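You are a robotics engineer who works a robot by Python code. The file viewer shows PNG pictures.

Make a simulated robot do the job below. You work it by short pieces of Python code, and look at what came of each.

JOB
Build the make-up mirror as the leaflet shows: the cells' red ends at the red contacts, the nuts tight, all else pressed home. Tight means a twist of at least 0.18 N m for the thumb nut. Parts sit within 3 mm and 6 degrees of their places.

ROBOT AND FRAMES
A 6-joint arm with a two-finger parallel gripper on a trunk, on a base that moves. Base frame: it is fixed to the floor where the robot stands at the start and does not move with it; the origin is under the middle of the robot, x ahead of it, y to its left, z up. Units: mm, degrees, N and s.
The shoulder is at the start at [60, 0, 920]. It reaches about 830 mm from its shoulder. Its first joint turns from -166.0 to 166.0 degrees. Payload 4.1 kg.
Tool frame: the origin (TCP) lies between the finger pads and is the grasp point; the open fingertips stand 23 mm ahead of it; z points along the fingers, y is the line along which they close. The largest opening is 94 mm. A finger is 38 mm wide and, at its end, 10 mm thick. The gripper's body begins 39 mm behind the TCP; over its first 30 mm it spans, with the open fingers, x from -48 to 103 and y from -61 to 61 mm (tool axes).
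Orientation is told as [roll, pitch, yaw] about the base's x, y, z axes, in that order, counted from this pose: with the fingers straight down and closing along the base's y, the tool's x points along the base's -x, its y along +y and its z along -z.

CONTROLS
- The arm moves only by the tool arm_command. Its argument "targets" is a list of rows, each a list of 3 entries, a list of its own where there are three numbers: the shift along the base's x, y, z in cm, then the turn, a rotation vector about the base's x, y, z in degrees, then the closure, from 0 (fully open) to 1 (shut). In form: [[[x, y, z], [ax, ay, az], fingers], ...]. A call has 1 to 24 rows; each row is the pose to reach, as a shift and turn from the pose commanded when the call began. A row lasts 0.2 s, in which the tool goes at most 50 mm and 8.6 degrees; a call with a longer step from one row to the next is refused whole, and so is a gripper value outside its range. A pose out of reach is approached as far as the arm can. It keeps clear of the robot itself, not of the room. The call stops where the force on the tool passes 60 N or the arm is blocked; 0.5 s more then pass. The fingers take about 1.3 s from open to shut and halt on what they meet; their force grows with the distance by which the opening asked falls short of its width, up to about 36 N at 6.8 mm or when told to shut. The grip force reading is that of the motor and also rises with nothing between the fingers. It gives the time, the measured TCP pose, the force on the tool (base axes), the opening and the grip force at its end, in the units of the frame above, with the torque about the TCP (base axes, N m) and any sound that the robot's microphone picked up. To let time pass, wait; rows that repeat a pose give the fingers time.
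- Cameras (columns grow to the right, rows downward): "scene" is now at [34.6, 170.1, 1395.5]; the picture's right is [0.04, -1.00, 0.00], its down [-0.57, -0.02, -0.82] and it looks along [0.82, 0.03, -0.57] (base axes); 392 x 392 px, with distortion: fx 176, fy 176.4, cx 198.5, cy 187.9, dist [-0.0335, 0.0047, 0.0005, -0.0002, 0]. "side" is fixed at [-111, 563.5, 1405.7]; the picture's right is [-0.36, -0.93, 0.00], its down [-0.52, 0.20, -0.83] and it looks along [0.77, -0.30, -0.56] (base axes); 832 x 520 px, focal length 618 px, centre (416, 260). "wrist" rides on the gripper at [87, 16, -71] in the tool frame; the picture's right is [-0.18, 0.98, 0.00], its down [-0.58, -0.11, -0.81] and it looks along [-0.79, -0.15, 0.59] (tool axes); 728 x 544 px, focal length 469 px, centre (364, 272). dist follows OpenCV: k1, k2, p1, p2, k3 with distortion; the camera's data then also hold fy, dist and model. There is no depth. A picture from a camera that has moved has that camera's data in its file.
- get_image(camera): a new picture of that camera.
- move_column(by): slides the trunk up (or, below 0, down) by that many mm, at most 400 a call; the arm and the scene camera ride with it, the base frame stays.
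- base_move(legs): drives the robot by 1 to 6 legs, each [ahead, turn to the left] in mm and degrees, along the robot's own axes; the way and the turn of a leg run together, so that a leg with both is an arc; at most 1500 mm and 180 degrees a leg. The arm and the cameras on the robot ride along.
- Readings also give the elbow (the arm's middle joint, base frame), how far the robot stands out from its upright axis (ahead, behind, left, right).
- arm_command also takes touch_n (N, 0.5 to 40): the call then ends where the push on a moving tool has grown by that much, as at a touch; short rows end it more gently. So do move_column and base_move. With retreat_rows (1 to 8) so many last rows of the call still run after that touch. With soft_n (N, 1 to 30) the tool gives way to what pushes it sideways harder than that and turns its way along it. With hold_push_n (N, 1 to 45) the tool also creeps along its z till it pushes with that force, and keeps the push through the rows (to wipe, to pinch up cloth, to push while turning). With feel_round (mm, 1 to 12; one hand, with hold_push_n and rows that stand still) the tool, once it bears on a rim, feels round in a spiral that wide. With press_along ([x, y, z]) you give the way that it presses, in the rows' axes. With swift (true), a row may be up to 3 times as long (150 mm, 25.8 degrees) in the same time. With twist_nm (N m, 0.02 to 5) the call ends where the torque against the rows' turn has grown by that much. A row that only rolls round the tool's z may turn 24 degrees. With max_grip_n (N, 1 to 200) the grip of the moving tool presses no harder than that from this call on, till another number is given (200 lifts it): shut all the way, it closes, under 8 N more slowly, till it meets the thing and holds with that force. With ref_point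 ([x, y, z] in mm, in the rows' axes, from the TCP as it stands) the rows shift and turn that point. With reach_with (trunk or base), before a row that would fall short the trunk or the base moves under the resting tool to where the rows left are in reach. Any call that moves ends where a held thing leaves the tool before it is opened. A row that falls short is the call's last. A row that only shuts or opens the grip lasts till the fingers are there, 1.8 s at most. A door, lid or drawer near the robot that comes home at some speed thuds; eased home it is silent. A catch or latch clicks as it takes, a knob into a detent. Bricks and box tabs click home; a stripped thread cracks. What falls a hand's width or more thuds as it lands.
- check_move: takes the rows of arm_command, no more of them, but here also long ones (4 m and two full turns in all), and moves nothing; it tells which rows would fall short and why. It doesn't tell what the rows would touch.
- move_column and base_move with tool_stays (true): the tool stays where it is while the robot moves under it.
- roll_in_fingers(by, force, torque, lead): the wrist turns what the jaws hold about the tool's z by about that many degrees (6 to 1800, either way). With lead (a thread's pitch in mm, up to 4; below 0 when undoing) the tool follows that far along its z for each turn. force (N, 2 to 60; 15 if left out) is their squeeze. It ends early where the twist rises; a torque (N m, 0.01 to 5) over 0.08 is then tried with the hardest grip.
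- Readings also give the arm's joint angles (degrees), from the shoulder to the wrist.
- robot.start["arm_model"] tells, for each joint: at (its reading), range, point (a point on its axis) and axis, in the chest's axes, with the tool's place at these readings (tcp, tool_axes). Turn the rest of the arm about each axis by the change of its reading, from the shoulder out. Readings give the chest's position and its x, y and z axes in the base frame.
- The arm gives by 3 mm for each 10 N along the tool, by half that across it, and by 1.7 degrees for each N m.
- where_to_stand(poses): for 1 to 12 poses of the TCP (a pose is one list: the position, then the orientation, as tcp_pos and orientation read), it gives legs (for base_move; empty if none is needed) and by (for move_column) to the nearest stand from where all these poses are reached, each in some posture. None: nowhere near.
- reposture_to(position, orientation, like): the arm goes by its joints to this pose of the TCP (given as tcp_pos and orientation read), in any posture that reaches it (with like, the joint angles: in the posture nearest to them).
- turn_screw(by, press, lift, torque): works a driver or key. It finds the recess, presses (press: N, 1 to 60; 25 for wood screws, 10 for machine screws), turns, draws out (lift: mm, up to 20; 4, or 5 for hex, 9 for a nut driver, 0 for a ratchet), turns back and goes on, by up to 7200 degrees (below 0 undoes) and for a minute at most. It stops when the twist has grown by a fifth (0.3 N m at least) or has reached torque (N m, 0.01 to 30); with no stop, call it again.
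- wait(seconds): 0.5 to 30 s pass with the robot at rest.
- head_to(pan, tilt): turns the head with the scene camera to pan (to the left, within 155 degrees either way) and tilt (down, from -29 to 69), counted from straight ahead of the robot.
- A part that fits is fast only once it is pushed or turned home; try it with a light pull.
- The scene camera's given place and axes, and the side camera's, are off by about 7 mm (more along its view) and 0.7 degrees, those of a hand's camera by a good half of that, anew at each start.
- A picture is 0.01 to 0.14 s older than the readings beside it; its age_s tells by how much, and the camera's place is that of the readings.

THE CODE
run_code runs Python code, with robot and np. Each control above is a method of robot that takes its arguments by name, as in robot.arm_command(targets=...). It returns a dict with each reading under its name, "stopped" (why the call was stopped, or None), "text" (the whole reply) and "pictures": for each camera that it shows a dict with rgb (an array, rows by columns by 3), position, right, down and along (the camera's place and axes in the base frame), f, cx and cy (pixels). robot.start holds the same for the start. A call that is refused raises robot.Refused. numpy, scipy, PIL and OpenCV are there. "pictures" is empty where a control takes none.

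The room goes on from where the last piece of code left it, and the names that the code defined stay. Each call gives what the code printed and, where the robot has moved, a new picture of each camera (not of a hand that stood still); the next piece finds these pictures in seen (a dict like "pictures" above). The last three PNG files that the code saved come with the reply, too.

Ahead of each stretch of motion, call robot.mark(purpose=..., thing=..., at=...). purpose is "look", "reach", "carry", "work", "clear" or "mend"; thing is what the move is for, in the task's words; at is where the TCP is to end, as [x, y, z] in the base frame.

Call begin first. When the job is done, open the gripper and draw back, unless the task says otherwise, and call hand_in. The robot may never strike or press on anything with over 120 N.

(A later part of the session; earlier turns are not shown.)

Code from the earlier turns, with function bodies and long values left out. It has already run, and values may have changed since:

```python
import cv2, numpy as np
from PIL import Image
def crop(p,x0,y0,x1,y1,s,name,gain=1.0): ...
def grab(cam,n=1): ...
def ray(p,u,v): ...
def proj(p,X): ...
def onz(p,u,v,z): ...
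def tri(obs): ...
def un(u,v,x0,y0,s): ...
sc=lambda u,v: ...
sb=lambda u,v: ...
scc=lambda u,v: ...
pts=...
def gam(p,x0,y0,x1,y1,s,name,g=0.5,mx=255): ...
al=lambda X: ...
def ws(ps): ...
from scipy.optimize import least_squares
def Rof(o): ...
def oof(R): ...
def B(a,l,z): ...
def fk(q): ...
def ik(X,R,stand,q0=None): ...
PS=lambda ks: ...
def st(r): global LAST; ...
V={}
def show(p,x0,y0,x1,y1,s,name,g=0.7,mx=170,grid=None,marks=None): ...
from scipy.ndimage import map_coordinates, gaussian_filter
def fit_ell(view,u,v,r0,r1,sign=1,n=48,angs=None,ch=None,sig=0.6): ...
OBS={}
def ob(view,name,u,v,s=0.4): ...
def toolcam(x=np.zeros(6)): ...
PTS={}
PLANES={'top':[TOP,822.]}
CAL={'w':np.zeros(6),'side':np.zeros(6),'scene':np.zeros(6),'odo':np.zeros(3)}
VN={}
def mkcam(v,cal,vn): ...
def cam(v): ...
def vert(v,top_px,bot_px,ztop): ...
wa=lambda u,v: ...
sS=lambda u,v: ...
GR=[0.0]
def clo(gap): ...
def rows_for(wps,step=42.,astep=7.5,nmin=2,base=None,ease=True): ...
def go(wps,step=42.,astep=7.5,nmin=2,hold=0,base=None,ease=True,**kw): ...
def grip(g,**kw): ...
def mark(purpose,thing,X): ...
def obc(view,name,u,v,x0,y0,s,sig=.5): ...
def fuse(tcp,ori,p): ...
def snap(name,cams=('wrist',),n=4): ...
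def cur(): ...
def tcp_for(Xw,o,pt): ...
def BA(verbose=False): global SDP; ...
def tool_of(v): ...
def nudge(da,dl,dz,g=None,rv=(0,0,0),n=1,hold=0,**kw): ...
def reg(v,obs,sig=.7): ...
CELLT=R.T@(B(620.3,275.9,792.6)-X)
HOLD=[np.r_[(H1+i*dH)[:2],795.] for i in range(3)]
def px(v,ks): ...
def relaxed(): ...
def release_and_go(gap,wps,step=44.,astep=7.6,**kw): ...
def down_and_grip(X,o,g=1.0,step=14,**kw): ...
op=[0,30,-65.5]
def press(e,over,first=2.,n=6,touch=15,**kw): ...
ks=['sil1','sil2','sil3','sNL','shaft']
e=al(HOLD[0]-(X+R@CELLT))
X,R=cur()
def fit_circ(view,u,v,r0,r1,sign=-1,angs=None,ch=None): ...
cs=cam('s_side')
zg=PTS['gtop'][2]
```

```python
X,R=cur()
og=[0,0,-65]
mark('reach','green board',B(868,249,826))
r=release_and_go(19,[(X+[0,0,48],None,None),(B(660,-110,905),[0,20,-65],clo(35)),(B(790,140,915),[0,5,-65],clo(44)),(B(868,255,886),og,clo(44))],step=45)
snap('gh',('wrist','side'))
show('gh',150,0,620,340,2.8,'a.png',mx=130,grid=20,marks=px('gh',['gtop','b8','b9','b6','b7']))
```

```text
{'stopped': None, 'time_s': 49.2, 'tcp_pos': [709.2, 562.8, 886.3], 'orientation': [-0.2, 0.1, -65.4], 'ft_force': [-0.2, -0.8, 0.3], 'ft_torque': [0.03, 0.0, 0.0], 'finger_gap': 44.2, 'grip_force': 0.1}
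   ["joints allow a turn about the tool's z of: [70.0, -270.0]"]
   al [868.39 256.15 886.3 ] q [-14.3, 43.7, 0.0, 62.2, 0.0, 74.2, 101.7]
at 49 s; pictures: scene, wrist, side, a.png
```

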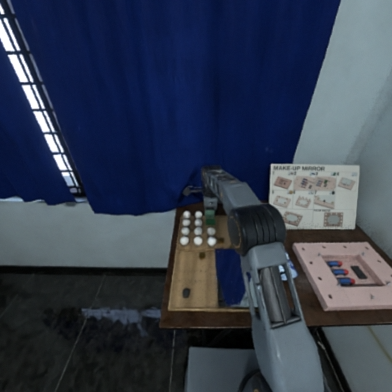

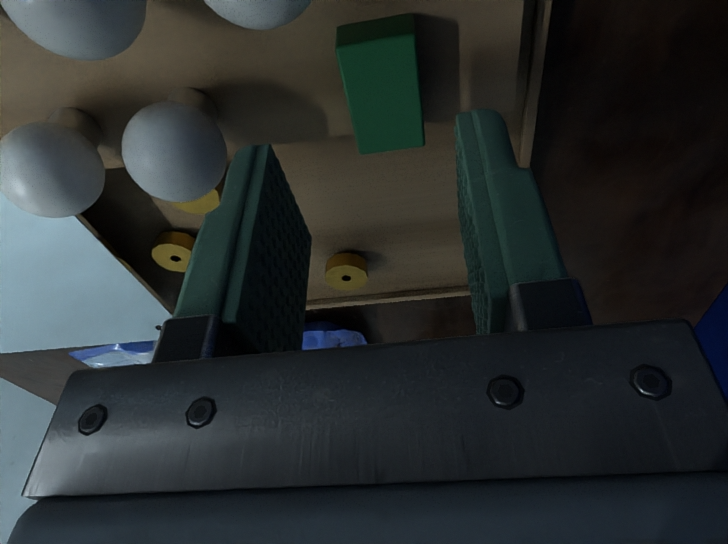

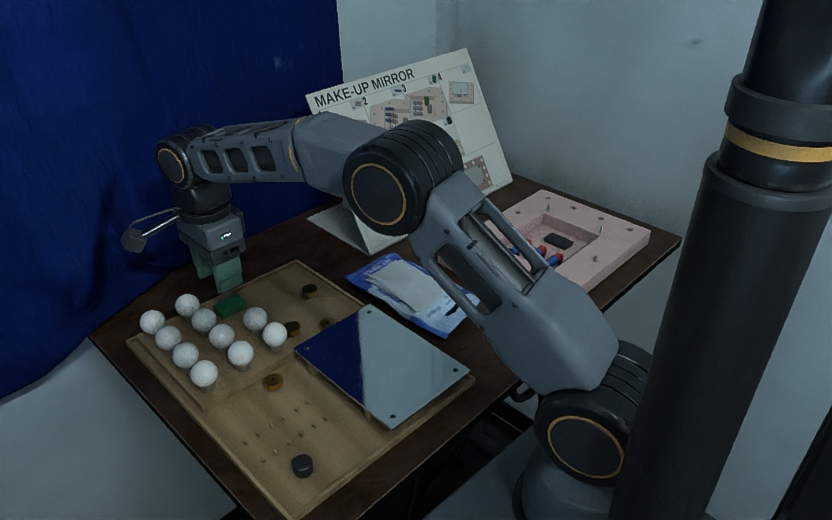

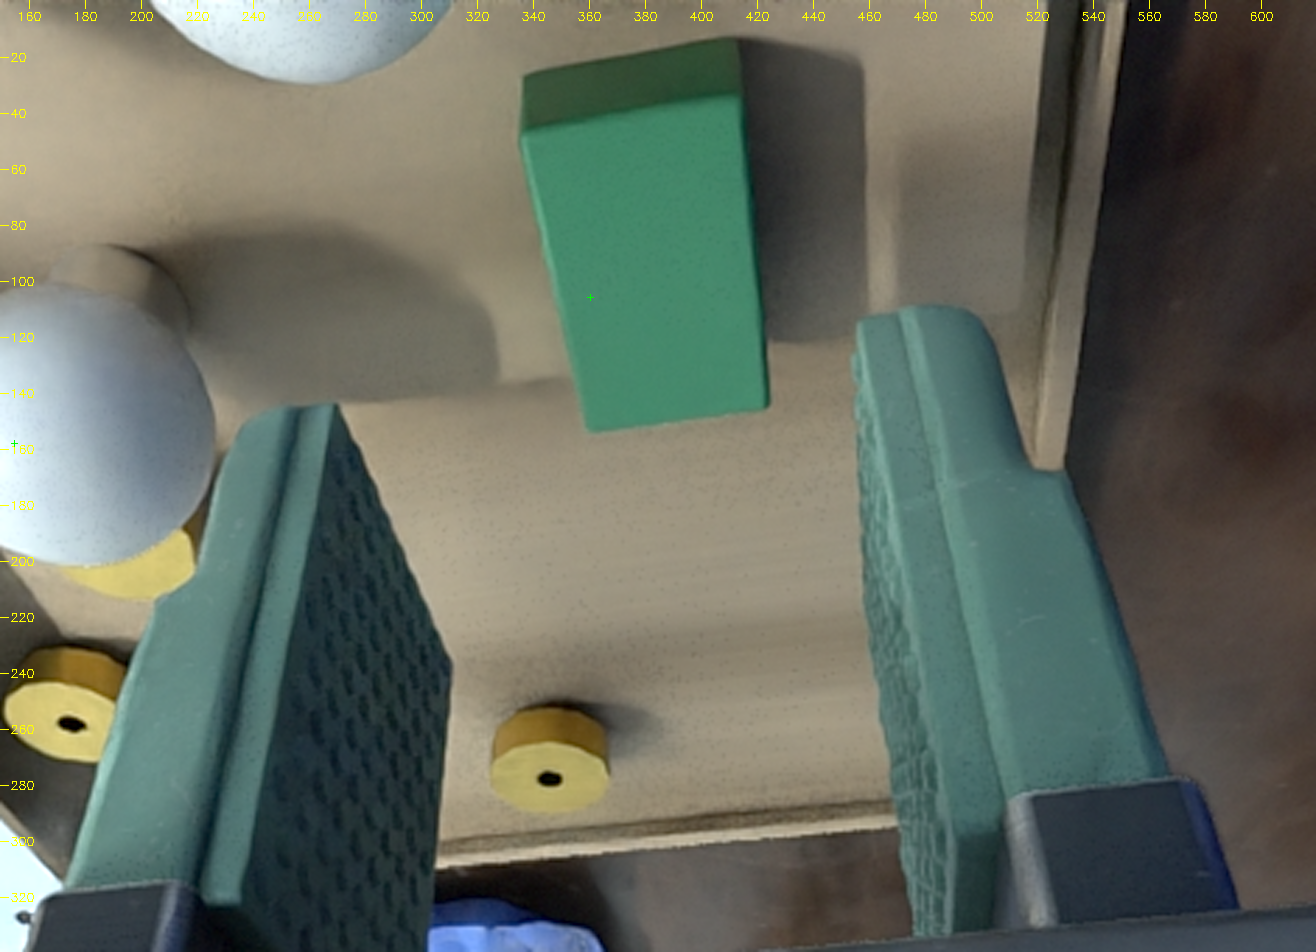

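```python
def fit_sphere(view,u,v,r0,r1,angs=None,sign=-1,c=None,ret=False):
    p=V[view]; g=gaussian_filter(p['f32'].mean(2),.7); c=c or cam(view)
    E=[];W=[]
    for t in np.radians(np.arange(0,360,6) if angs is None else angs):
        rs=np.arange(r0,r1,0.15); uu=u+rs*np.cos(t); vv=v+rs*np.sin(t)
        if uu.min()<1 or uu.max()>g.shape[1]-2 or vv.min()<1 or vv.max()>g.shape[0]-2: continue
        pr=map_coordinates(g,[vv,uu],order=1,mode='nearest'); d=np.gradient(gaussian_filter(pr,3)); d=np.abs(d) if sign==0 else sign*d
        i=np.argmax(d); E.append((uu[i],vv[i]))
    E=np.array(E); D=np.array([ray(c,*e)[1] for e in E]); f=c['f']
    best=None; rng=np.random.default_rng(0)
    for _ in range(300):
        i=rng.choice(len(D),3,replace=False)
        try: n=np.linalg.solve(D[i],np.ones(3))
        except: continue
        ca=1/np.linalg.norm(n); n=n*ca
        if ca>=1: continue
        e=np.abs(np.arccos(np.clip(D@n,-1,1))-np.arccos(ca))*f; sc=np.minimum(e,1.2).sum()
        if best is None or sc<best[0]: best=(sc,e<1.0)
    m=best[1]; n=np.linalg.lstsq(D[m],np.ones(m.sum()),rcond=None)[0]; ca=1/np.linalg.norm(n); n*=ca
    uv=proj(c,c['position']+n*100)[0]; ang=np.arccos(ca)
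    return (uv,ang,int(m.sum()),len(m))+((E[m],) if ret else ())
for k,(u,v) in {'b9':(174,152),'b8':(52,170)}.items():
    uv,ang,n,m=fit_sphere('gh',u,v,40,62,sign=0); ob('gh',k,*uv,.5); print(k,uv,ang,n,m); pts[k+'ang']=ang
for nm,w,s_ in(('gNL',(520,131),(222,313)),('gFL',(742,92),(150,253)),('gFR',(770,408),(338,152)),('gNR',(588,434),(410,205))):
    obc('gh',nm,*w,150,0,2.8,.7); obc('s_side',nm,*s_,195,275,8,.6)
obc('gh','nutC',549,778,150,0,2.8,.5); obc('s_side','nutC',918,108,195,275,8,.4); obc('gh','nutD',71,723,150,0,2.8,.5); obc('s_side','nutD',1057,381,195,275,8,.4); obc('s_side','nutB',768,411,195,275,8,.4)
for k in [k for k in OBS if k[1]=='gtop']: del OBS[k]
PLANES['green']=[{'gNL','gFL','gFR','gNR'},812.]; PLANES['nut']=[{'nutA','nutB','nutC','nutD'},797.]
PTS['nutB']=onz(cam('s_side'),*OBS[('s_side','nutB')][:2],796)
BA();BA(True)
for k in ['gNL','gFL','gFR','gNR','nutA','nutB','nutC','nutD','b0','b3','b7','b8','b9']: print(k,al(PTS[k]),SDP[k])
for k in('b8','b9'): print('dia',2*np.sin(pts[k+'ang'])*np.linalg.norm(PTS[k]-cam('gh')['position']))
zg=PLANES['green'][1]
print(vert('gh',un(520,131,150,0,2.8),un(524,76,150,0,2.8),zg),vert('gh',un(742,92,150,0,2.8),un(738,36,150,0,2.8),zg))
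```

```text
b9 [175.94 152.51] 0.09382336966034069 53 60
b8 [ 51.31 170.57] 0.08188237823221371 46 49
cost 148.7 w [ 0.21 -1.56 -0.95  0.16  0.26  0.36] sd [0.5  0.22 0.58 0.07 0.1  0.09] planes {'top': 810.34, 'mir': 809.71, 'cell': 792.58, 'chock': 790.03, 'sil': 799.11, 'clip': 795.28, 'stud': 825.0, 'bed': 788.03, 'bulb': 831.15, 'green': 812.42, 'nut': 798.49} [0.79 0.79 0.84 0.87 0.8  0.8  0.78 0.86 1.23 1.15 0.87]
  c3t rms 0.63 [ 0.01  0.47  0.53  0.    0.   -0.01] [('k2lf', [2.0, -0.3])]
  gh rms 2.12 [-0.2   0.01  0.55  0.    0.07  0.03] [('b9', [-0.5, 3.3]), ('b8', [-5.1, 5.0]), ('gFR', [0.2, -2.4])]
  s_side rms 0.51 [0. 0. 0. 0. 0. 0.] [('b8', [-1.2, -2.2]), ('b9', [-2.1, -2.3])]
  w1_scene rms 0.34 [ 0.04 -0.03  0.04 -0.    0.    0.  ] [('b8', [0.0, -1.4]), ('b9', [0.1, -1.0])]
cost 100.2 w [ 0.21 -1.56 -1.12  0.16  0.27  0.35] sd [0.5  0.21 0.58 0.07 0.1  0.09] planes {'top': 810.35, 'mir': 809.74, 'cell': 792.61, 'chock': 790.06, 'sil': 799.12, 'clip': 795.29, 'stud': 825.02, 'bed': 788.03, 'bulb': 830.55, 'green': 812.79, 'nut': 799.05} [0.79 0.79 0.85 0.88 0.8  0.8  0.78 0.86 1.09 1.2  0.97]
  c3a rms 0.28 [ 0.34 -0.02 -0.07 -0.   -0.01  0.01] []
  c3g rms 0.5 [-0.5  -0.08 -0.17  0.    0.   -0.  ] []
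  c3h rms 0.32 [ 0.24 -0.25 -0.1  -0.01 -0.01  0.01] []
  c3t rms 0.64 [ 0.02  0.49  0.56  0.    0.   -0.01] [('k2lf', [2.0, -0.3])]
  gh rms 0.31 [-0.44  0.03  1.48  0.02  0.03  0.03] []
  h1l rms 0.29 [ 0.31  0.68 -0.26 -0.   -0.   -0.  ] []
  h3h rms 0.31 [-0.19 -0.16 -0.07  0.    0.   -0.03] []
  s rms 0.13 [ 0.02 -0.09 -0.02 -0.   -0.   -0.01] []
  s_scene rms 0.27 [-0.03  0.05  0.   -0.   -0.    0.  ] []
  s_side rms 0.52 [ 0.  0.  0. -0.  0.  0.] [('b8', [-2.0, -2.0]), ('b9', [-1.9, -1.6]), ('gFR', [1.7, 0.7]), ('gNR', [1.6, 1.0])]
  w1 rms 0.3 [-0.16 -0.4  -0.04 -0.01  0.    0.  ] []
  w1_scene rms 0.33 [ 0.07 -0.04  0.05  0.    0.    0.  ] [('b8', [-0.2, -1.4])]
gNL [856.59 268.24 812.79] [0.64 0.71 1.2 ]
gFL [882.02 269.09 812.79] [0.71 0.68 1.2 ]
gFR [883.32 225.2  812.81] [0.8  0.92 1.2 ]
gNR [857.77 224.27 812.81] [0.7  0.98 1.2 ]
nutA [696.87 282.26 799.04] [1.   0.5  0.97]
nutB [775.69 201.2  799.04] [1.31 0.75 0.98]
nutC [833.99 124.94 799.07] [0.72 0.8  0.97]
nutD [743.18 156.46 799.09] [0.69 0.8  0.97]
b0 [739.33 356.03 830.56] [1.23 0.73 1.09]
b3 [889.67 360.19 830.56] [1.53 0.98 1.1 ]
b7 [890.81 305.26 830.56] [1.56 0.89 1.1 ]
b8 [747.98 246.65 830.43] [0.88 0.99 1.09]
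b9 [796.84 248.17 830.47] [0.67 0.87 1.09]
dia 33.99545179645109
dia 33.81357742671875
(np.float64(-12.8), np.float64(0.2)) (np.float64(-13.1), np.float64(0.9))
at 49 s; pictures: none, as the robot has not moved
```

```python
for k in [k for k in OBS if k[0] in('w1_scene','s_scene')]: del OBS[k]
for i in range(10): PTS['b%d'%i]=onz(cam('s_side'),*OBS[('s_side','b%d'%i)][:2],827)
PLANES['bulb'][1]=827
BA();BA();BA(True)
for k in ['gNL','gFL','gFR','gNR','nutA','nutB','nutC','nutD','b0','b3','b7','b8','b9']: print(k,al(PTS[k]),SDP[k])
for k in('b8','b9'): print('dia',2*np.sin(pts[k+'ang'])*np.linalg.norm(PTS[k]-cam('gh')['position']))
d=np.abs(V['gh_side']['f32']-V['s_side']['f32']).mean(2)
Image.fromarray(np.clip(cv2.resize(np.dstack([V['gh_side']['f32'].mean(2),V['s_side']['f32'].mean(2),V['s_side']['f32'].mean(2)])[270:420,120:350],None,fx=5,fy=5,interpolation=cv2.INTER_CUBIC)*1.5,0,255).astype(np.uint8)).save('a.png')
```

```text
cost 38.1 w [ 0.3  -1.61 -0.95  0.14  0.23  0.33] sd [0.5  0.22 0.59 0.07 0.1  0.09] planes {'top': 810.39, 'mir': 809.76, 'cell': 792.66, 'chock': 790.11, 'sil': 799.19, 'clip': 795.35, 'stud': 825.04, 'bed': 788.1, 'bulb': 826.34, 'green': 813.28, 'nut': 798.82} [0.8  0.8  0.83 0.86 0.81 0.81 0.78 0.87 0.79 1.15 0.85]
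  c3t rms 0.63 [-0.03  0.47  0.52  0.    0.   -0.01] [('k2lf', [2.0, -0.3])]
cost 38.1 w [ 0.3  -1.61 -0.95  0.14  0.23  0.33] sd [0.5  0.22 0.59 0.07 0.1  0.09] planes {'top': 810.39, 'mir': 809.76, 'cell': 792.66, 'chock': 790.11, 'sil': 799.19, 'clip': 795.35, 'stud': 825.04, 'bed': 788.1, 'bulb': 826.34, 'green': 813.28, 'nut': 798.82} [0.8  0.8  0.83 0.86 0.81 0.81 0.78 0.87 0.79 1.15 0.85]
  c3t rms 0.63 [-0.03  0.47  0.52  0.    0.   -0.01] [('k2lf', [2.0, -0.3])]
cost 38.1 w [ 0.3  -1.61 -0.95  0.14  0.23  0.33] sd [0.5  0.22 0.59 0.07 0.1  0.09] planes {'top': 810.39, 'mir': 809.76, 'cell': 792.66, 'chock': 790.11, 'sil': 799.19, 'clip': 795.35, 'stud': 825.04, 'bed': 788.1, 'bulb': 826.34, 'green': 813.28, 'nut': 798.82} [0.8  0.8  0.83 0.86 0.81 0.81 0.78 0.87 0.79 1.15 0.85]
  c3a rms 0.27 [ 0.33 -0.01 -0.05 -0.   -0.01  0.01] []
  c3g rms 0.5 [-0.52 -0.07 -0.15  0.    0.   -0.  ] []
  c3h rms 0.32 [ 0.2  -0.29 -0.13 -0.01 -0.01  0.01] []
  c3t rms 0.63 [-0.03  0.47  0.52  0.    0.   -0.01] [('k2lf', [2.0, -0.3])]
  gh rms 0.12 [ 0.08 -0.03  0.14 -0.01 -0.    0.01] []
  h1l rms 0.29 [ 0.31  0.68 -0.22  0.   -0.   -0.  ] []
  h3h rms 0.31 [-0.24 -0.15  0.01  0.    0.   -0.02] []
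  s rms 0.15 [-0.01 -0.02 -0.05 -0.    0.   -0.  ] []
  s_side rms 0.23 [ 0.  0.  0. -0. -0. -0.] []
  w1 rms 0.3 [-0.2  -0.49 -0.03 -0.02  0.01  0.02] []
gNL [857.34 268.89 813.27] [0.6  0.7  1.16]
gFL [882.44 269.73 813.28] [0.66 0.67 1.16]
gFR [883.73 226.37 813.29] [0.73 0.85 1.16]
gNR [858.49 225.44 813.3 ] [0.65 0.88 1.15]
nutA [696.92 282.28 798.82] [0.85 0.46 0.85]
nutB [775.2  201.37 798.82] [1.21 0.75 0.85]
nutC [834.63 125.63 798.82] [0.68 0.69 0.85]
nutD [744.29 156.98 798.82] [0.62 0.64 0.85]
b0 [743.37 354.64 826.34] [0.98 0.75 0.79]
b3 [893.91 359.03 826.34] [1.33 1.06 0.79]
b7 [895.27 303.74 826.34] [1.36 0.96 0.79]
b8 [746.32 244.73 826.34] [0.61 0.57 0.78]
b9 [795.91 246.08 826.34] [0.55 0.57 0.79]
dia 34.60476075279091
dia 34.47045355378249
at 49 s; pictures: a.png
```

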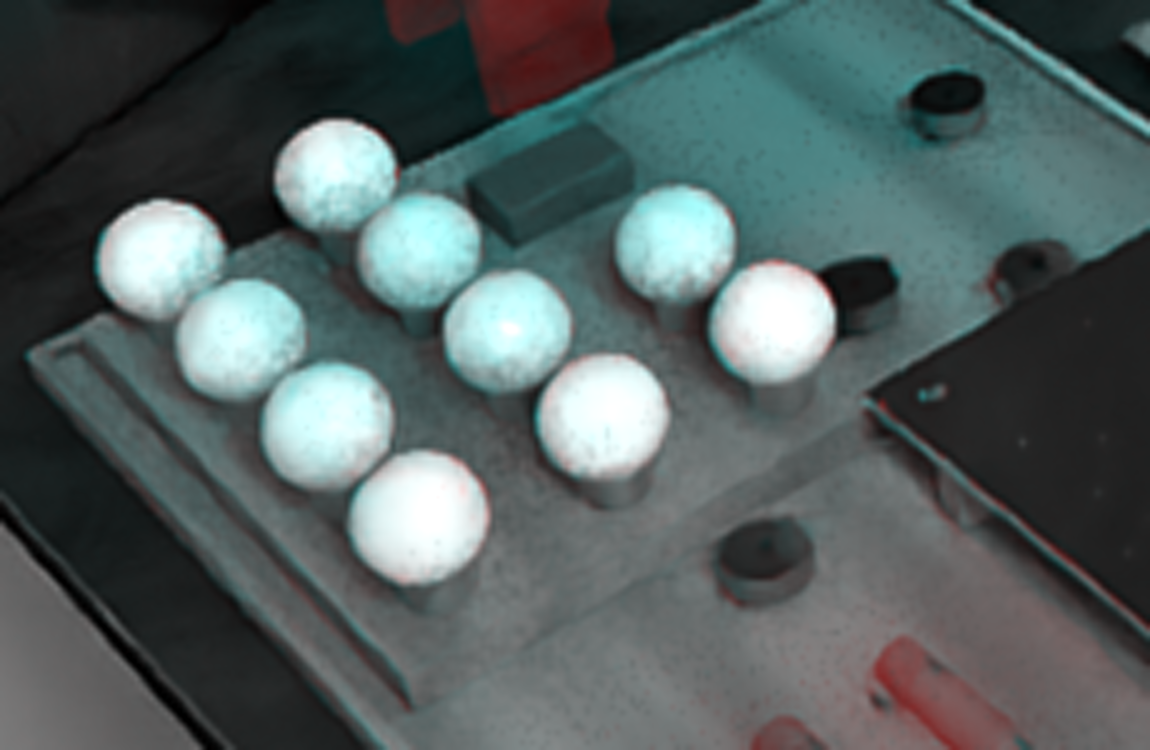

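```python
G=np.mean([PTS[k] for k in('gNL','gFL','gFR','gNR')],0); print(al(G))
LAST['fused']=tool_of('gh')
og=[0,0,-66.3]
Xg=np.r_[G[:2],826.8]
mark('reach','green board',Xg)
rows=rows_for([(Xg+[0,0,28],og,clo(38)),(Xg,og,clo(36))],step=22); rows.append(rows[-1]); rows.append([rows[-1][0],rows[-1][1],1.0])
r=robot.arm_command(targets=rows); GR[0]=1.0; st(r)
snap('gg')
show('gg',220,60,540,340,3.5,'a.png',mx=110,grid=20,marks=px('gg',['gNL','gFL','gFR','gNR']))
```

```text
[870.5  247.61 813.28]
{'stopped': None, 'time_s': 50.8, 'tcp_pos': [715.2, 556.3, 828.1], 'orientation': [-0.1, 0.1, -66.3], 'ft_force': [0.7, 0.3, -0.8], 'ft_torque': [0.01, 0.0, 0.01], 'finger_gap': 24.9, 'grip_force': 36.1}
   ['mean force: [0.04, 0.1, -0.21]', "joints allow a turn about the tool's z of: [70.0, -270.0]"]
   al [871.52 247.87 828.1 ] q [-13.4, 47.0, 0.0, 66.8, 0.0, 66.2, 101.6]
at 51 s; pictures: scene, wrist, side, a.png
```

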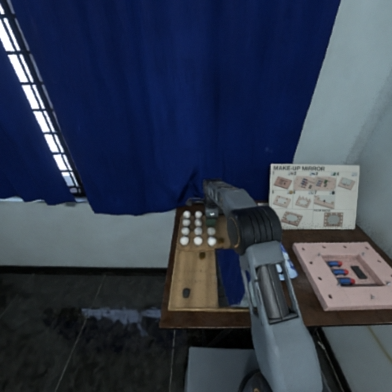

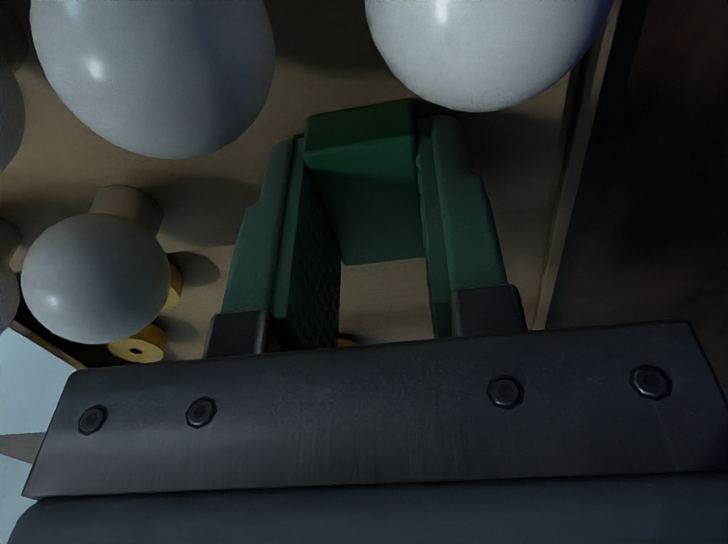

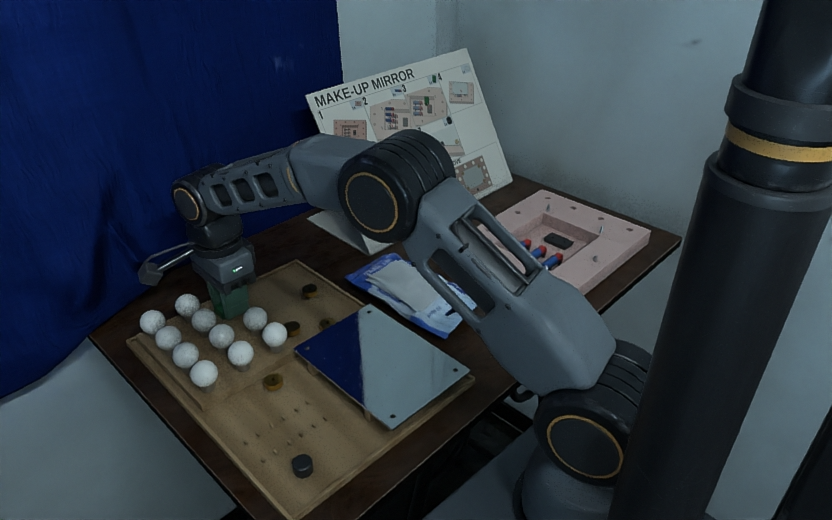

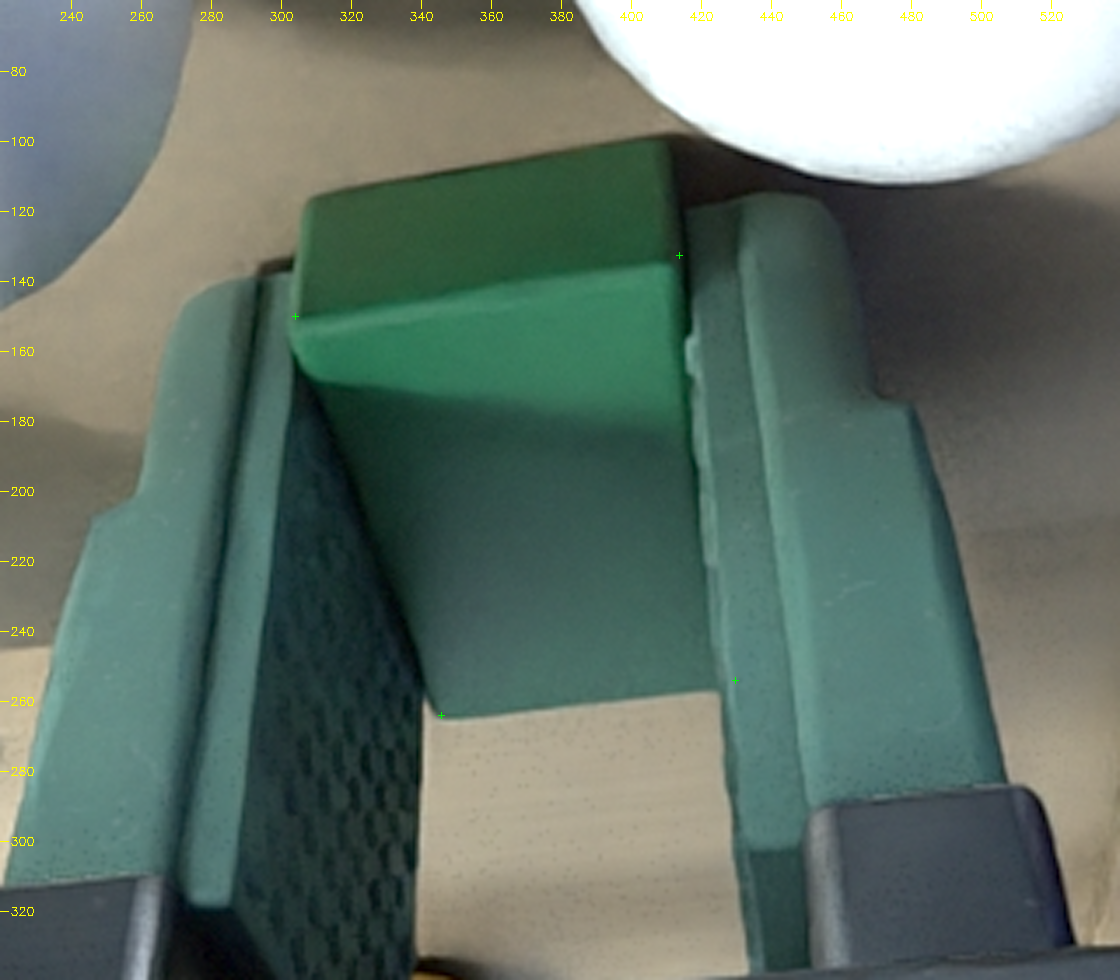

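```python
for k,(u,v,r0,r1) in {'b9':(96,279,58,82),'b6':(152,38,105,135),'b7':(488,-8,105,140)}.items():
    uv,ang,n,m=fit_sphere('gg',u,v,r0,r1,sign=0); print(k,uv,ang,n,m,px('gg',[k]),2*np.sin(ang)*np.linalg.norm(PTS[k]-cam('gg')['position'])); 
    if n>12: ob('gg',k,*uv,1.0)
ob('gg','nutD',136,350.5,.8)
BA()
X,R=tool_of('gg'); print(VN['gg'],R.T@(G-X))
t=toolcam(CAL['w'])
def on_tool_plane(u,v,axis,val):
    o,d=ray(toolcam(CAL['w']),u,v); return o+d*(val-o[axis])/d[axis]
GT=R.T@(G-X); zt_=GT[2]
for u,v in [(288,318),(686,258),(437,719),(715,691)]: print(on_tool_plane(*un(u,v,220,60,3.5),2,zt_))
for u,v in [(307,195),(668,137)]: print(on_tool_plane(*un(u,v,220,60,3.5),2,zt_+13))
```

```text
b9 [100.57 278.08] 0.12080961844117638 51 60 [[ 99.82 278.51]] 34.726623176239904
b6 [163.46  46.32] 0.19693908728439466 35 35 [[163.59  45.93]] 34.6332482036178
b7 [484.44 -17.45] 0.21791363991557922 19 29 [[491.12 -18.62]] 34.81793479481855
cost 38.8 w [ 0.28 -1.59 -0.97  0.15  0.25  0.34] sd [0.5  0.21 0.59 0.07 0.1  0.09] planes {'top': 810.34, 'mir': 809.73, 'cell': 792.73, 'chock': 790.17, 'sil': 799.16, 'clip': 795.32, 'stud': 825.02, 'bed': 788.06, 'bulb': 826.2, 'green': 812.88, 'nut': 798.65} [0.79 0.79 0.8  0.84 0.8  0.8  0.78 0.86 0.71 1.02 0.77]
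  c3t rms 0.63 [-0.05  0.44  0.5   0.    0.   -0.01] [('k2lf', [1.9, -0.3])]
[-0.08  0.06  0.09  0.    0.   -0.01] [-0.19  0.2  14.08]
[ 21.46 -12.93  14.08]
[21.31 13.1  14.08]
[-22.56 -12.94  14.08]
[-23.1   11.03  14.08]
[ 21.59 -12.61  27.08]
[21.41 12.7  27.08]
at 51 s; pictures: none, as the robot has not moved
```

```python
GT=np.array([-.6,0,27.1]); osk=[0,0,24.5]
X,R=cur()
mark('carry','green board',B(653,-305.5,817))
r=go([(X+[0,0,22],None,None),(X+B(-10,-30,58),None,None),(B(745,20,900),[0,0,-25],None),(B(660,-255,888),[0,0,19],None),(B(650,-305.5,852),osk,None)],step=44)
snap('sk',('wrist','side'))
show('sk',200,20,600,340,3.2,'a.png',mx=150,grid=20)
```

```text
{'stopped': None, 'time_s': 55.1, 'tcp_pos': [716.8, -40.8, 851.0], 'orientation': [0.4, 0.0, 24.5], 'ft_force': [-0.2, -0.2, -0.8], 'ft_torque': [0.03, 0.0, 0.01], 'finger_gap': 24.9, 'grip_force': 36.4}
   ["joints allow a turn about the tool's z of: [220.0, -110.0]"]
   al [ 649.32 -306.35  851.  ] q [51.2, 38.6, 0.0, 77.1, 0.3, 64.6, -53.9]
at 55 s; pictures: scene, wrist, side, a.png
```

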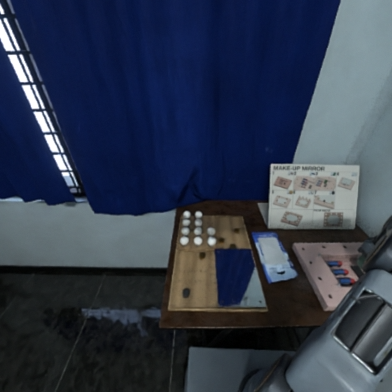

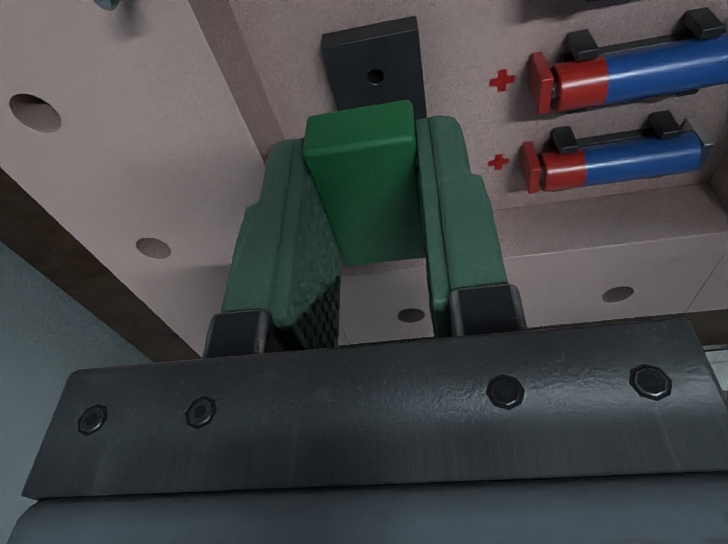

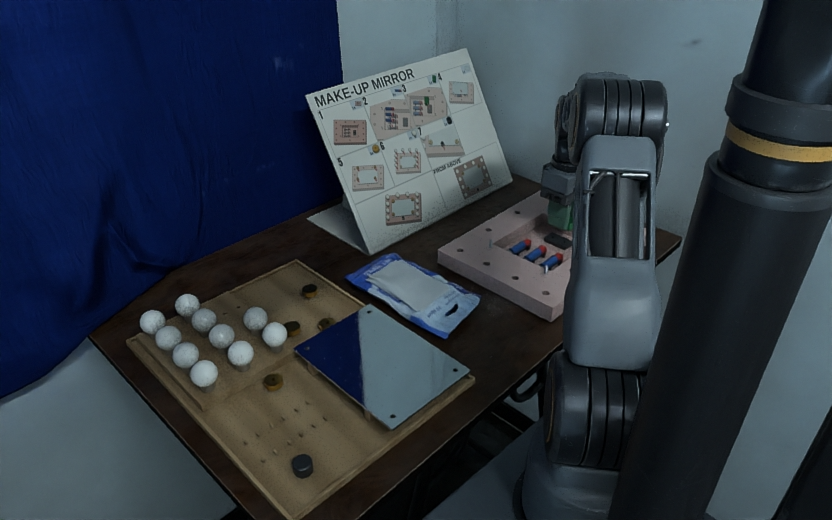

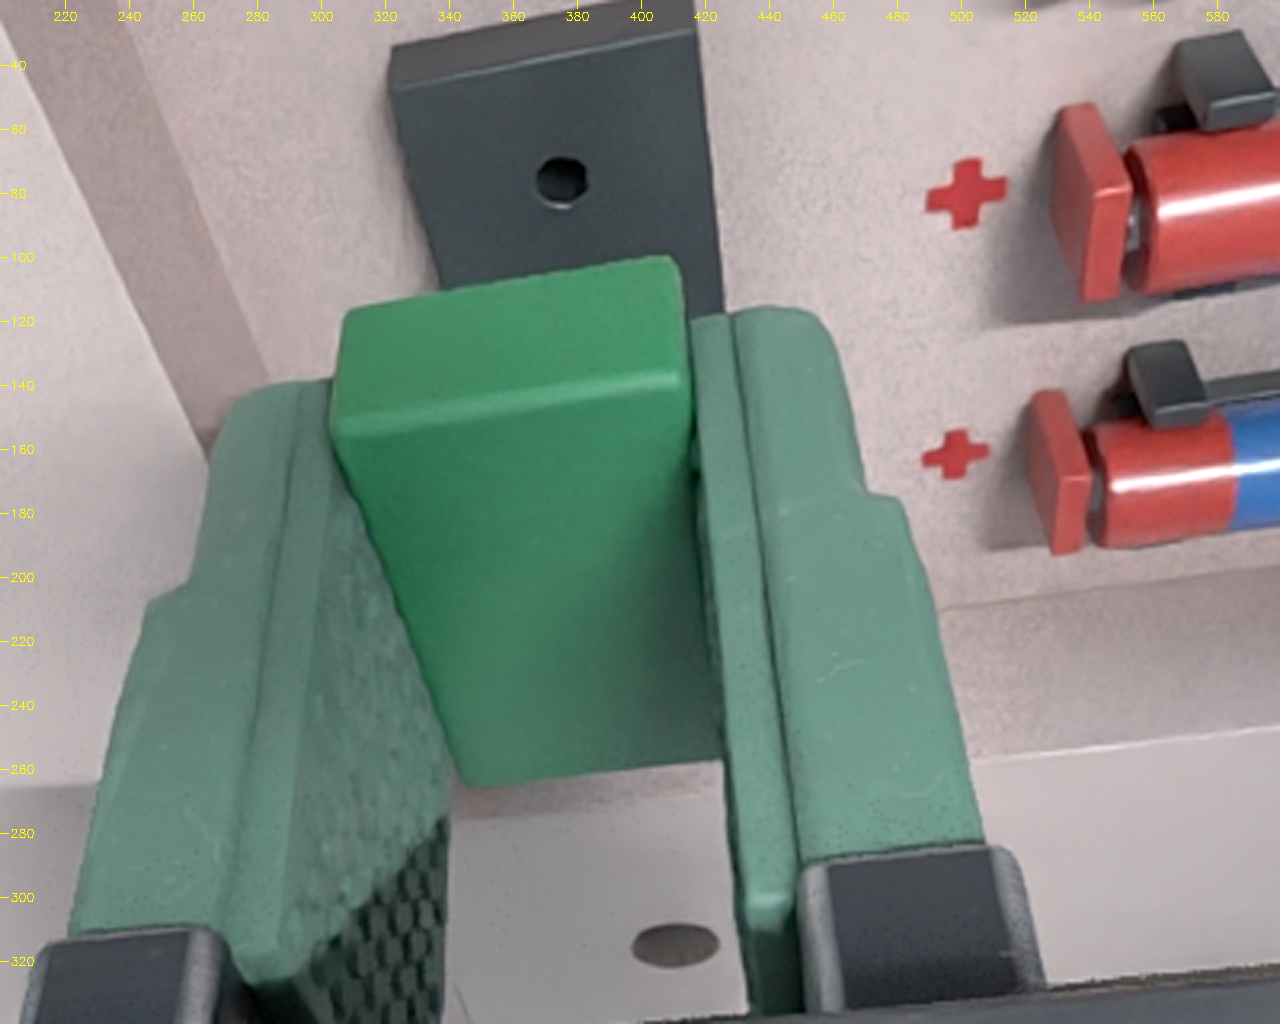

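```python
for k,(u,v,r0,r1) in {'hR2':(35,112,12,33),'hR3':(153,248,7,22),'hF3':(411,315.5,4,18),'hF2':(617,294,4,20)}.items():
    c_,ax,E=fit_ell('sk',u,v,r0,r1); print(k,c_,np.round(ax,1),px('sk',[k])); ob('sk',k,*c_,.5)
for nm,a,w in (('sh1',(562,182),(238,484)),('skR',(390,92),(123,437)),('skL',(696,30),(283,402))):
    obc('sk',nm,*a,200,20,3.2,.6); obc('w1',nm,*w,110,20,5,.5)
for nm,w in (('sh2',(321,604)),('skFR',(292,671)),('skFL',(426,648))): obc('w1',nm,*w,110,20,5,.5); PTS[nm]=onz(cam('w1'),*OBS[('w1',nm)][:2],790)
PLANES['sock']=[{'sh1','sh2','skR','skL','skFR','skFL'},790.]
BA(True)
for k in ['sh1','sh2','skR','skL','skFR','skFL','hR1','hR2','hR3','hR4','hF3','hF2','hL4','hL3','hL2','hL1','sNL','sFL','sNR','shaft']: print(k,al(PTS[k]),SDP[k])
X,R=tool_of('sk'); print(al(X+R@GT))
```

```text
hR2 [ 34.87 112.73] [30.7 57.4] [[ 29.91 111.45]]
hR3 [153.11 247.7 ] [19.4 36.2] [[149.36 247.3 ]]
hF3 [410.55 315.02] [13.9 27.7] [[408.91 315.47]]
hF2 [617.06 293.87] [14.1 32.7] [[616.75 293.86]]
cost 44.8 w [ 0.55 -1.69 -1.05  0.13  0.22  0.27] sd [0.43 0.2  0.56 0.07 0.09 0.08] planes {'top': 810.42, 'mir': 809.96, 'cell': 792.83, 'chock': 790.26, 'sil': 799.35, 'clip': 795.5, 'stud': 825.15, 'bed': 788.25, 'bulb': 826.24, 'green': 812.92, 'nut': 798.7, 'sock': 791.27} [0.7  0.74 0.79 0.83 0.72 0.72 0.73 0.79 0.69 1.   0.74 0.96]
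  c3a rms 0.27 [ 0.37  0.   -0.03 -0.   -0.01  0.01] []
  c3g rms 0.5 [-0.48 -0.06 -0.13  0.    0.   -0.  ] []
  c3h rms 0.32 [ 0.26 -0.32 -0.14 -0.01 -0.01  0.01] []
  c3t rms 0.63 [-0.08  0.41  0.46  0.    0.   -0.01] [('k2lf', [1.9, -0.3])]
  gg rms 0.18 [-0.09  0.08  0.06  0.    0.   -0.01] []
  gh rms 0.14 [ 0.12 -0.    0.07 -0.01 -0.    0.01] []
  h1l rms 0.29 [ 0.36  0.85 -0.31  0.   -0.   -0.  ] []
  h3h rms 0.31 [-0.24  0.05 -0.07  0.    0.   -0.02] []
  s rms 0.15 [-0.   -0.02 -0.06 -0.    0.   -0.  ] []
  s_side rms 0.23 [-0. -0.  0. -0.  0.  0.] []
  sk rms 0.19 [-0.31 -0.47  0.35 -0.   -0.    0.  ] []
  w1 rms 0.33 [ 0.04 -0.37 -0.16 -0.02  0.01  0.03] []
sh1 [ 639.39 -304.37  791.29] [0.62 0.45 0.97]
sh2 [ 663.27 -303.95  791.27] [0.9  0.62 0.97]
skR [ 628.47 -318.48  791.27] [0.6  0.45 0.97]
skL [ 627.11 -290.85  791.25] [0.55 0.44 0.97]
skFR [ 675.36 -316.14  791.27] [0.95 0.64 0.97]
skFL [ 675.15 -290.92  791.27] [0.92 0.61 0.97]
hR1 [ 565.32 -400.96  810.42] [0.83 0.67 0.71]
hR2 [ 624.92 -397.7   810.42] [0.52 0.58 0.71]
hR3 [ 684.67 -394.95  810.43] [0.61 0.56 0.71]
hR4 [ 744.18 -391.99  810.42] [1.57 1.26 0.71]
hF3 [ 748.28 -302.    810.42] [0.68 0.5  0.71]
hF2 [ 744.28 -212.19  810.42] [0.45 0.39 0.71]
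hL4 [ 732.27 -123.17  810.43] [0.54 0.45 0.71]
hL3 [ 672.54 -125.96  810.42] [0.48 0.4  0.71]
hL2 [ 612.8  -128.71  810.42] [0.43 0.37 0.71]
hL1 [ 553.33 -131.24  810.42] [1.04 0.93 0.71]
sNL [ 586.81 -175.56  825.15] [0.42 0.35 0.72]
sFL [ 701.41 -170.18  825.15] [0.85 0.61 0.73]
sNR [ 594.9  -352.72  825.15] [0.75 0.7  0.73]
shaft [ 551.31 -265.67  820.18] [0.46 0.52 0.78]
[ 649.4  -306.58  824.11]
at 55 s; pictures: none, as the robot has not moved
```

```python
SK=B(651.35,-303.9,791.3); osk=[0,0,24.65]
LAST['fused']=tool_of('sk')
r=go([(tcp_for(SK+[0,0,11],osk,GT),osk,None)],step=9)
snap('sk2')
ks=['skR','skL','hR2','hR3','hF3','hF2']
print(px('sk2',ks))
show('sk2',200,40,600,340,3.2,'a.png',mx=150,grid=20,marks=px('sk2',ks))
```

```text
{'stopped': None, 'time_s': 56.1, 'tcp_pos': [717.9, -37.3, 829.0], 'orientation': [-0.3, -0.1, 24.9], 'ft_force': [-0.3, 0.7, 0.2], 'ft_torque': [-0.02, 0.01, 0.01], 'finger_gap': 24.9, 'grip_force': 36.1}
   ["joints allow a turn about the tool's z of: [220.0, -110.0]"]
   al [ 651.65 -303.51  829.  ] q [50.6, 39.7, 0.0, 79.0, -0.1, 61.1, -53.6]
[[304.44  82.92]
 [412.03  64.11]
 [-19.73 153.66]
 [123.61 288.71]
 [404.49 355.37]
 [626.6  338.39]]
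at 56 s; pictures: scene, wrist, side, a.png
```

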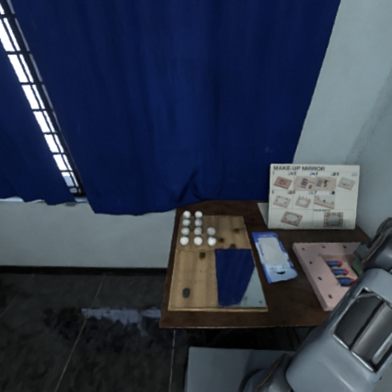

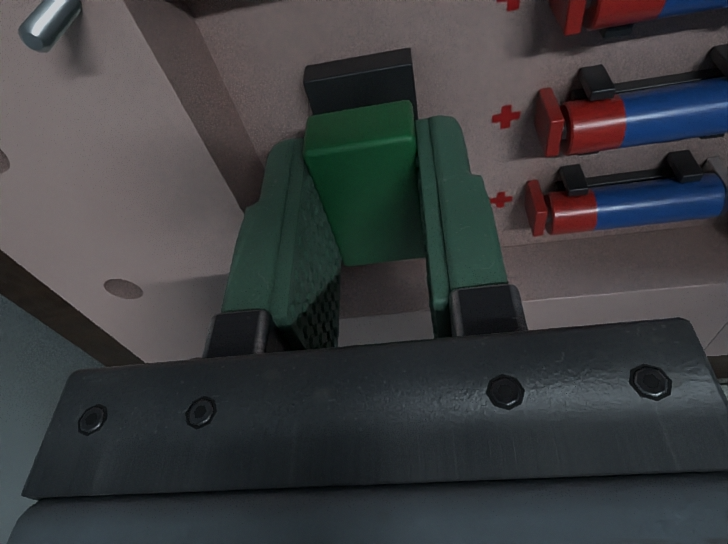

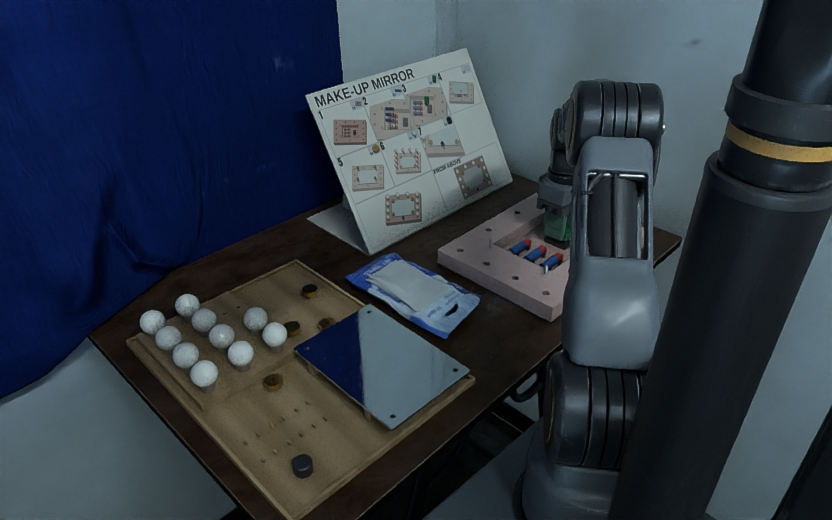

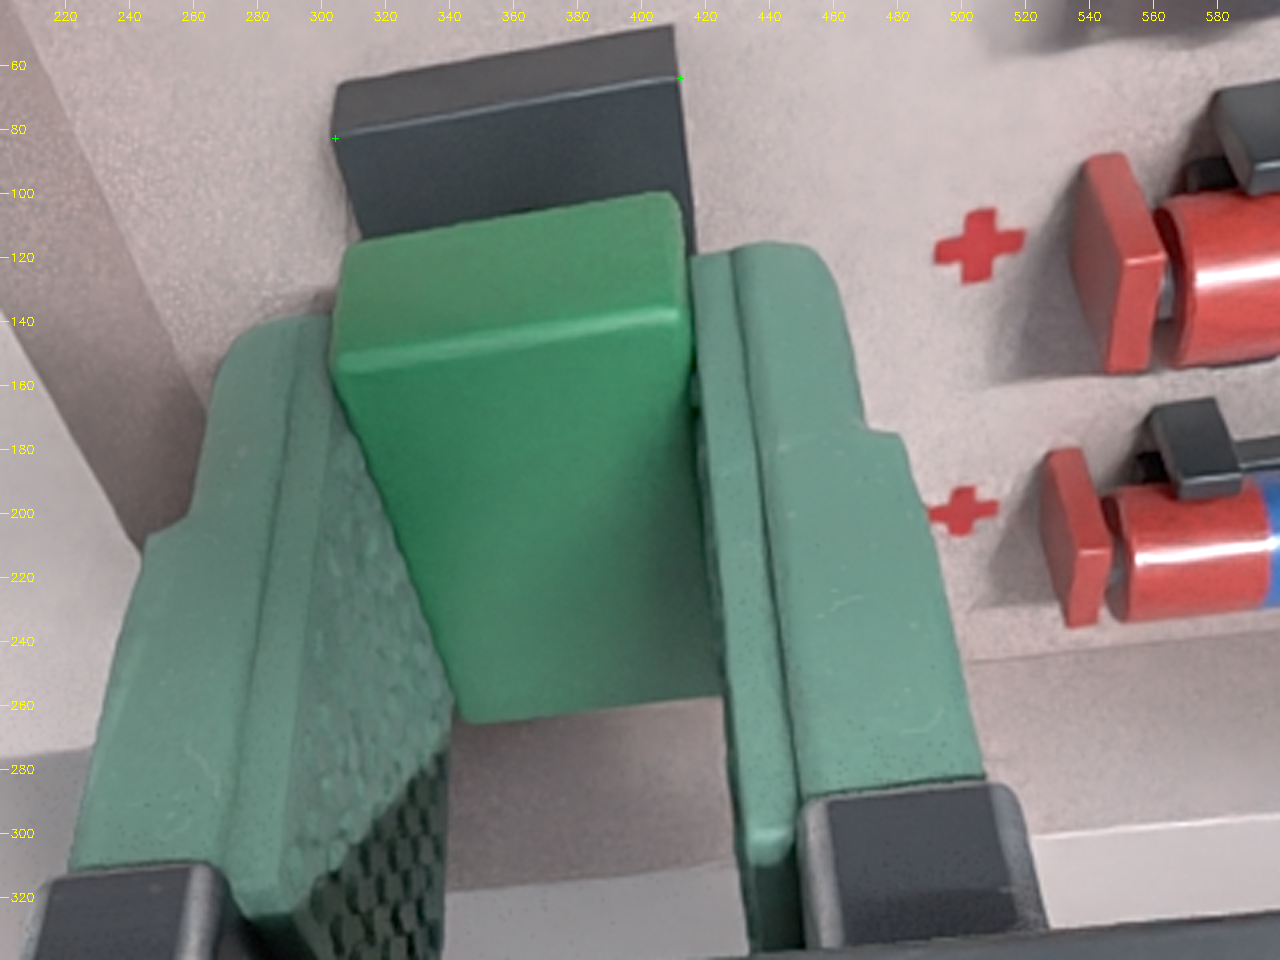

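```python
obc('sk2','skR',331,138,200,40,3.2,.6); obc('sk2','skL',679,76,200,40,3.2,.6)
c_,ax,E=fit_ell('sk2',123,289,7,25); ob('sk2','hR3',*c_,.5)
obc('sk2','plus2',979,245,200,40,3.2,.5); obc('sk','plus2',966,193,200,20,3.2,.5); obc('sk2','plus3',961,511,200,40,3.2,.5); obc('sk','plus3',955,454,200,20,3.2,.5)
PTS['plus2']=onz(cam('sk'),*OBS[('sk','plus2')][:2],785.5);PTS['plus3']=onz(cam('sk'),*OBS[('sk','plus3')][:2],785.5)
ob('sk2','sNR',31,37,1.5)
BA()
X,R=tool_of('sk2'); print(VN['sk2'],al(PTS['sh1']),al(PTS['sh2']),al(PTS['skR']),al(PTS['skL']))
SK=PTS['sh1']+B(12*np.cos(.046),12*.046,0)
e=al(SK-(X+R@GT)); print(e)
mark('work','green board',tcp_for(SK,osk,GT))
r=press(e,6,first=1.5,n=6,touch=15)
X,R=cur(); print('board now',al(X+R@GT),al(SK))
```

```text
cost 46.1 w [ 0.48 -1.66 -1.03  0.13  0.22  0.29] sd [0.4  0.2  0.55 0.06 0.09 0.07] planes {'top': 810.4, 'mir': 809.91, 'cell': 792.82, 'chock': 790.25, 'sil': 799.31, 'clip': 795.47, 'stud': 825.14, 'bed': 788.21, 'bulb': 826.23, 'green': 812.92, 'nut': 798.69, 'sock': 791.44} [0.66 0.72 0.79 0.83 0.69 0.69 0.7  0.75 0.68 0.99 0.72 0.9 ]
  c3t rms 0.63 [-0.07  0.42  0.47  0.    0.   -0.01] [('k2lf', [1.9, -0.3])]
[ 0.14  0.19 -0.15 -0.   -0.    0.  ] [ 639.23 -304.4   791.46] [ 663.07 -303.93  791.44] [ 628.38 -318.56  791.45] [ 626.97 -290.83  791.43]
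[ -0.95  -0.44 -10.94]
{'stopped': None, 'time_s': 57.7, 'tcp_pos': [718.1, -37.2, 820.6], 'orientation': [-0.3, -0.3, 24.6], 'ft_force': [0.8, 2.2, 12.5], 'ft_torque': [0.06, 0.04, -0.09], 'finger_gap': 24.9, 'grip_force': 35.9}
   ["joints allow a turn about the tool's z of: [220.0, -110.0]", 'heard: snap']
   al [ 651.88 -303.5   820.6 ] q [50.8, 40.4, 0.0, 79.8, 0.0, 59.4, -53.6]
board now [ 652.19 -303.83  793.45] [ 651.22 -303.85  791.46]
at 58 s; pictures: scene, wrist, side
```

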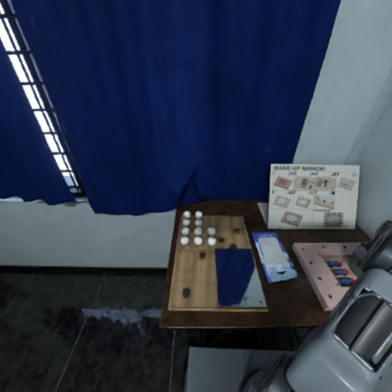

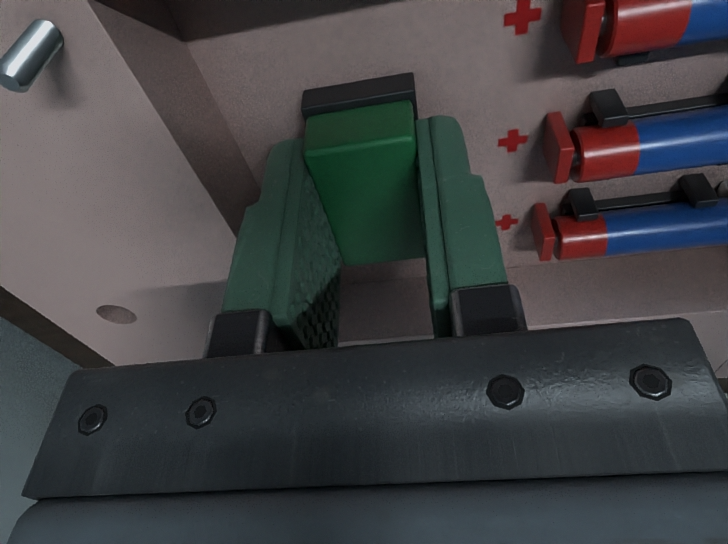

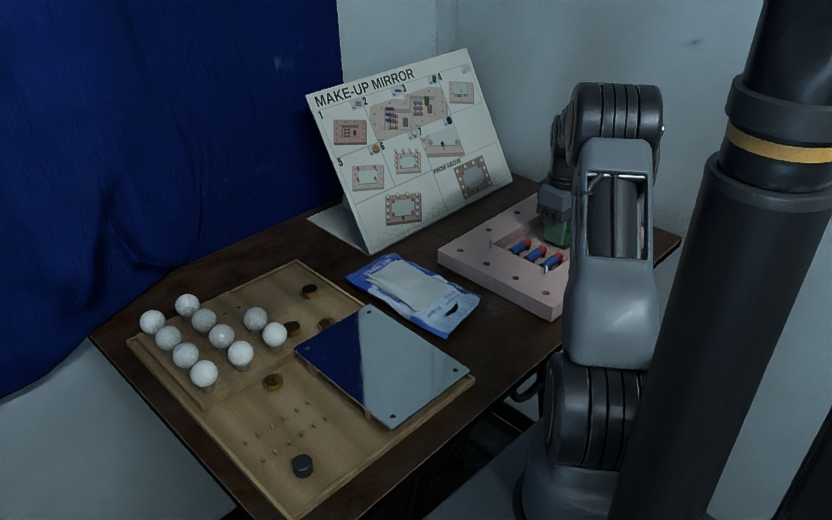

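```python
snap('sk3',n=6)
show('sk3',280,55,440,185,7,'a.png',mx=110,grid=20,marks=px('sk3',['skR','skL']))
print(px('sk3',['skR','skL','plus2','plus3','hR3']))
show('sk3',470,0,728,270,3,'b.png',mx=150,grid=20,marks=px('sk3',['plus2','plus3']))
```

```text
[[301.57 103.4 ]
 [415.12  83.88]
 [512.72 135.37]
 [506.16 217.83]
 [116.36 310.58]]
at 58 s; pictures: a.png, b.png
```

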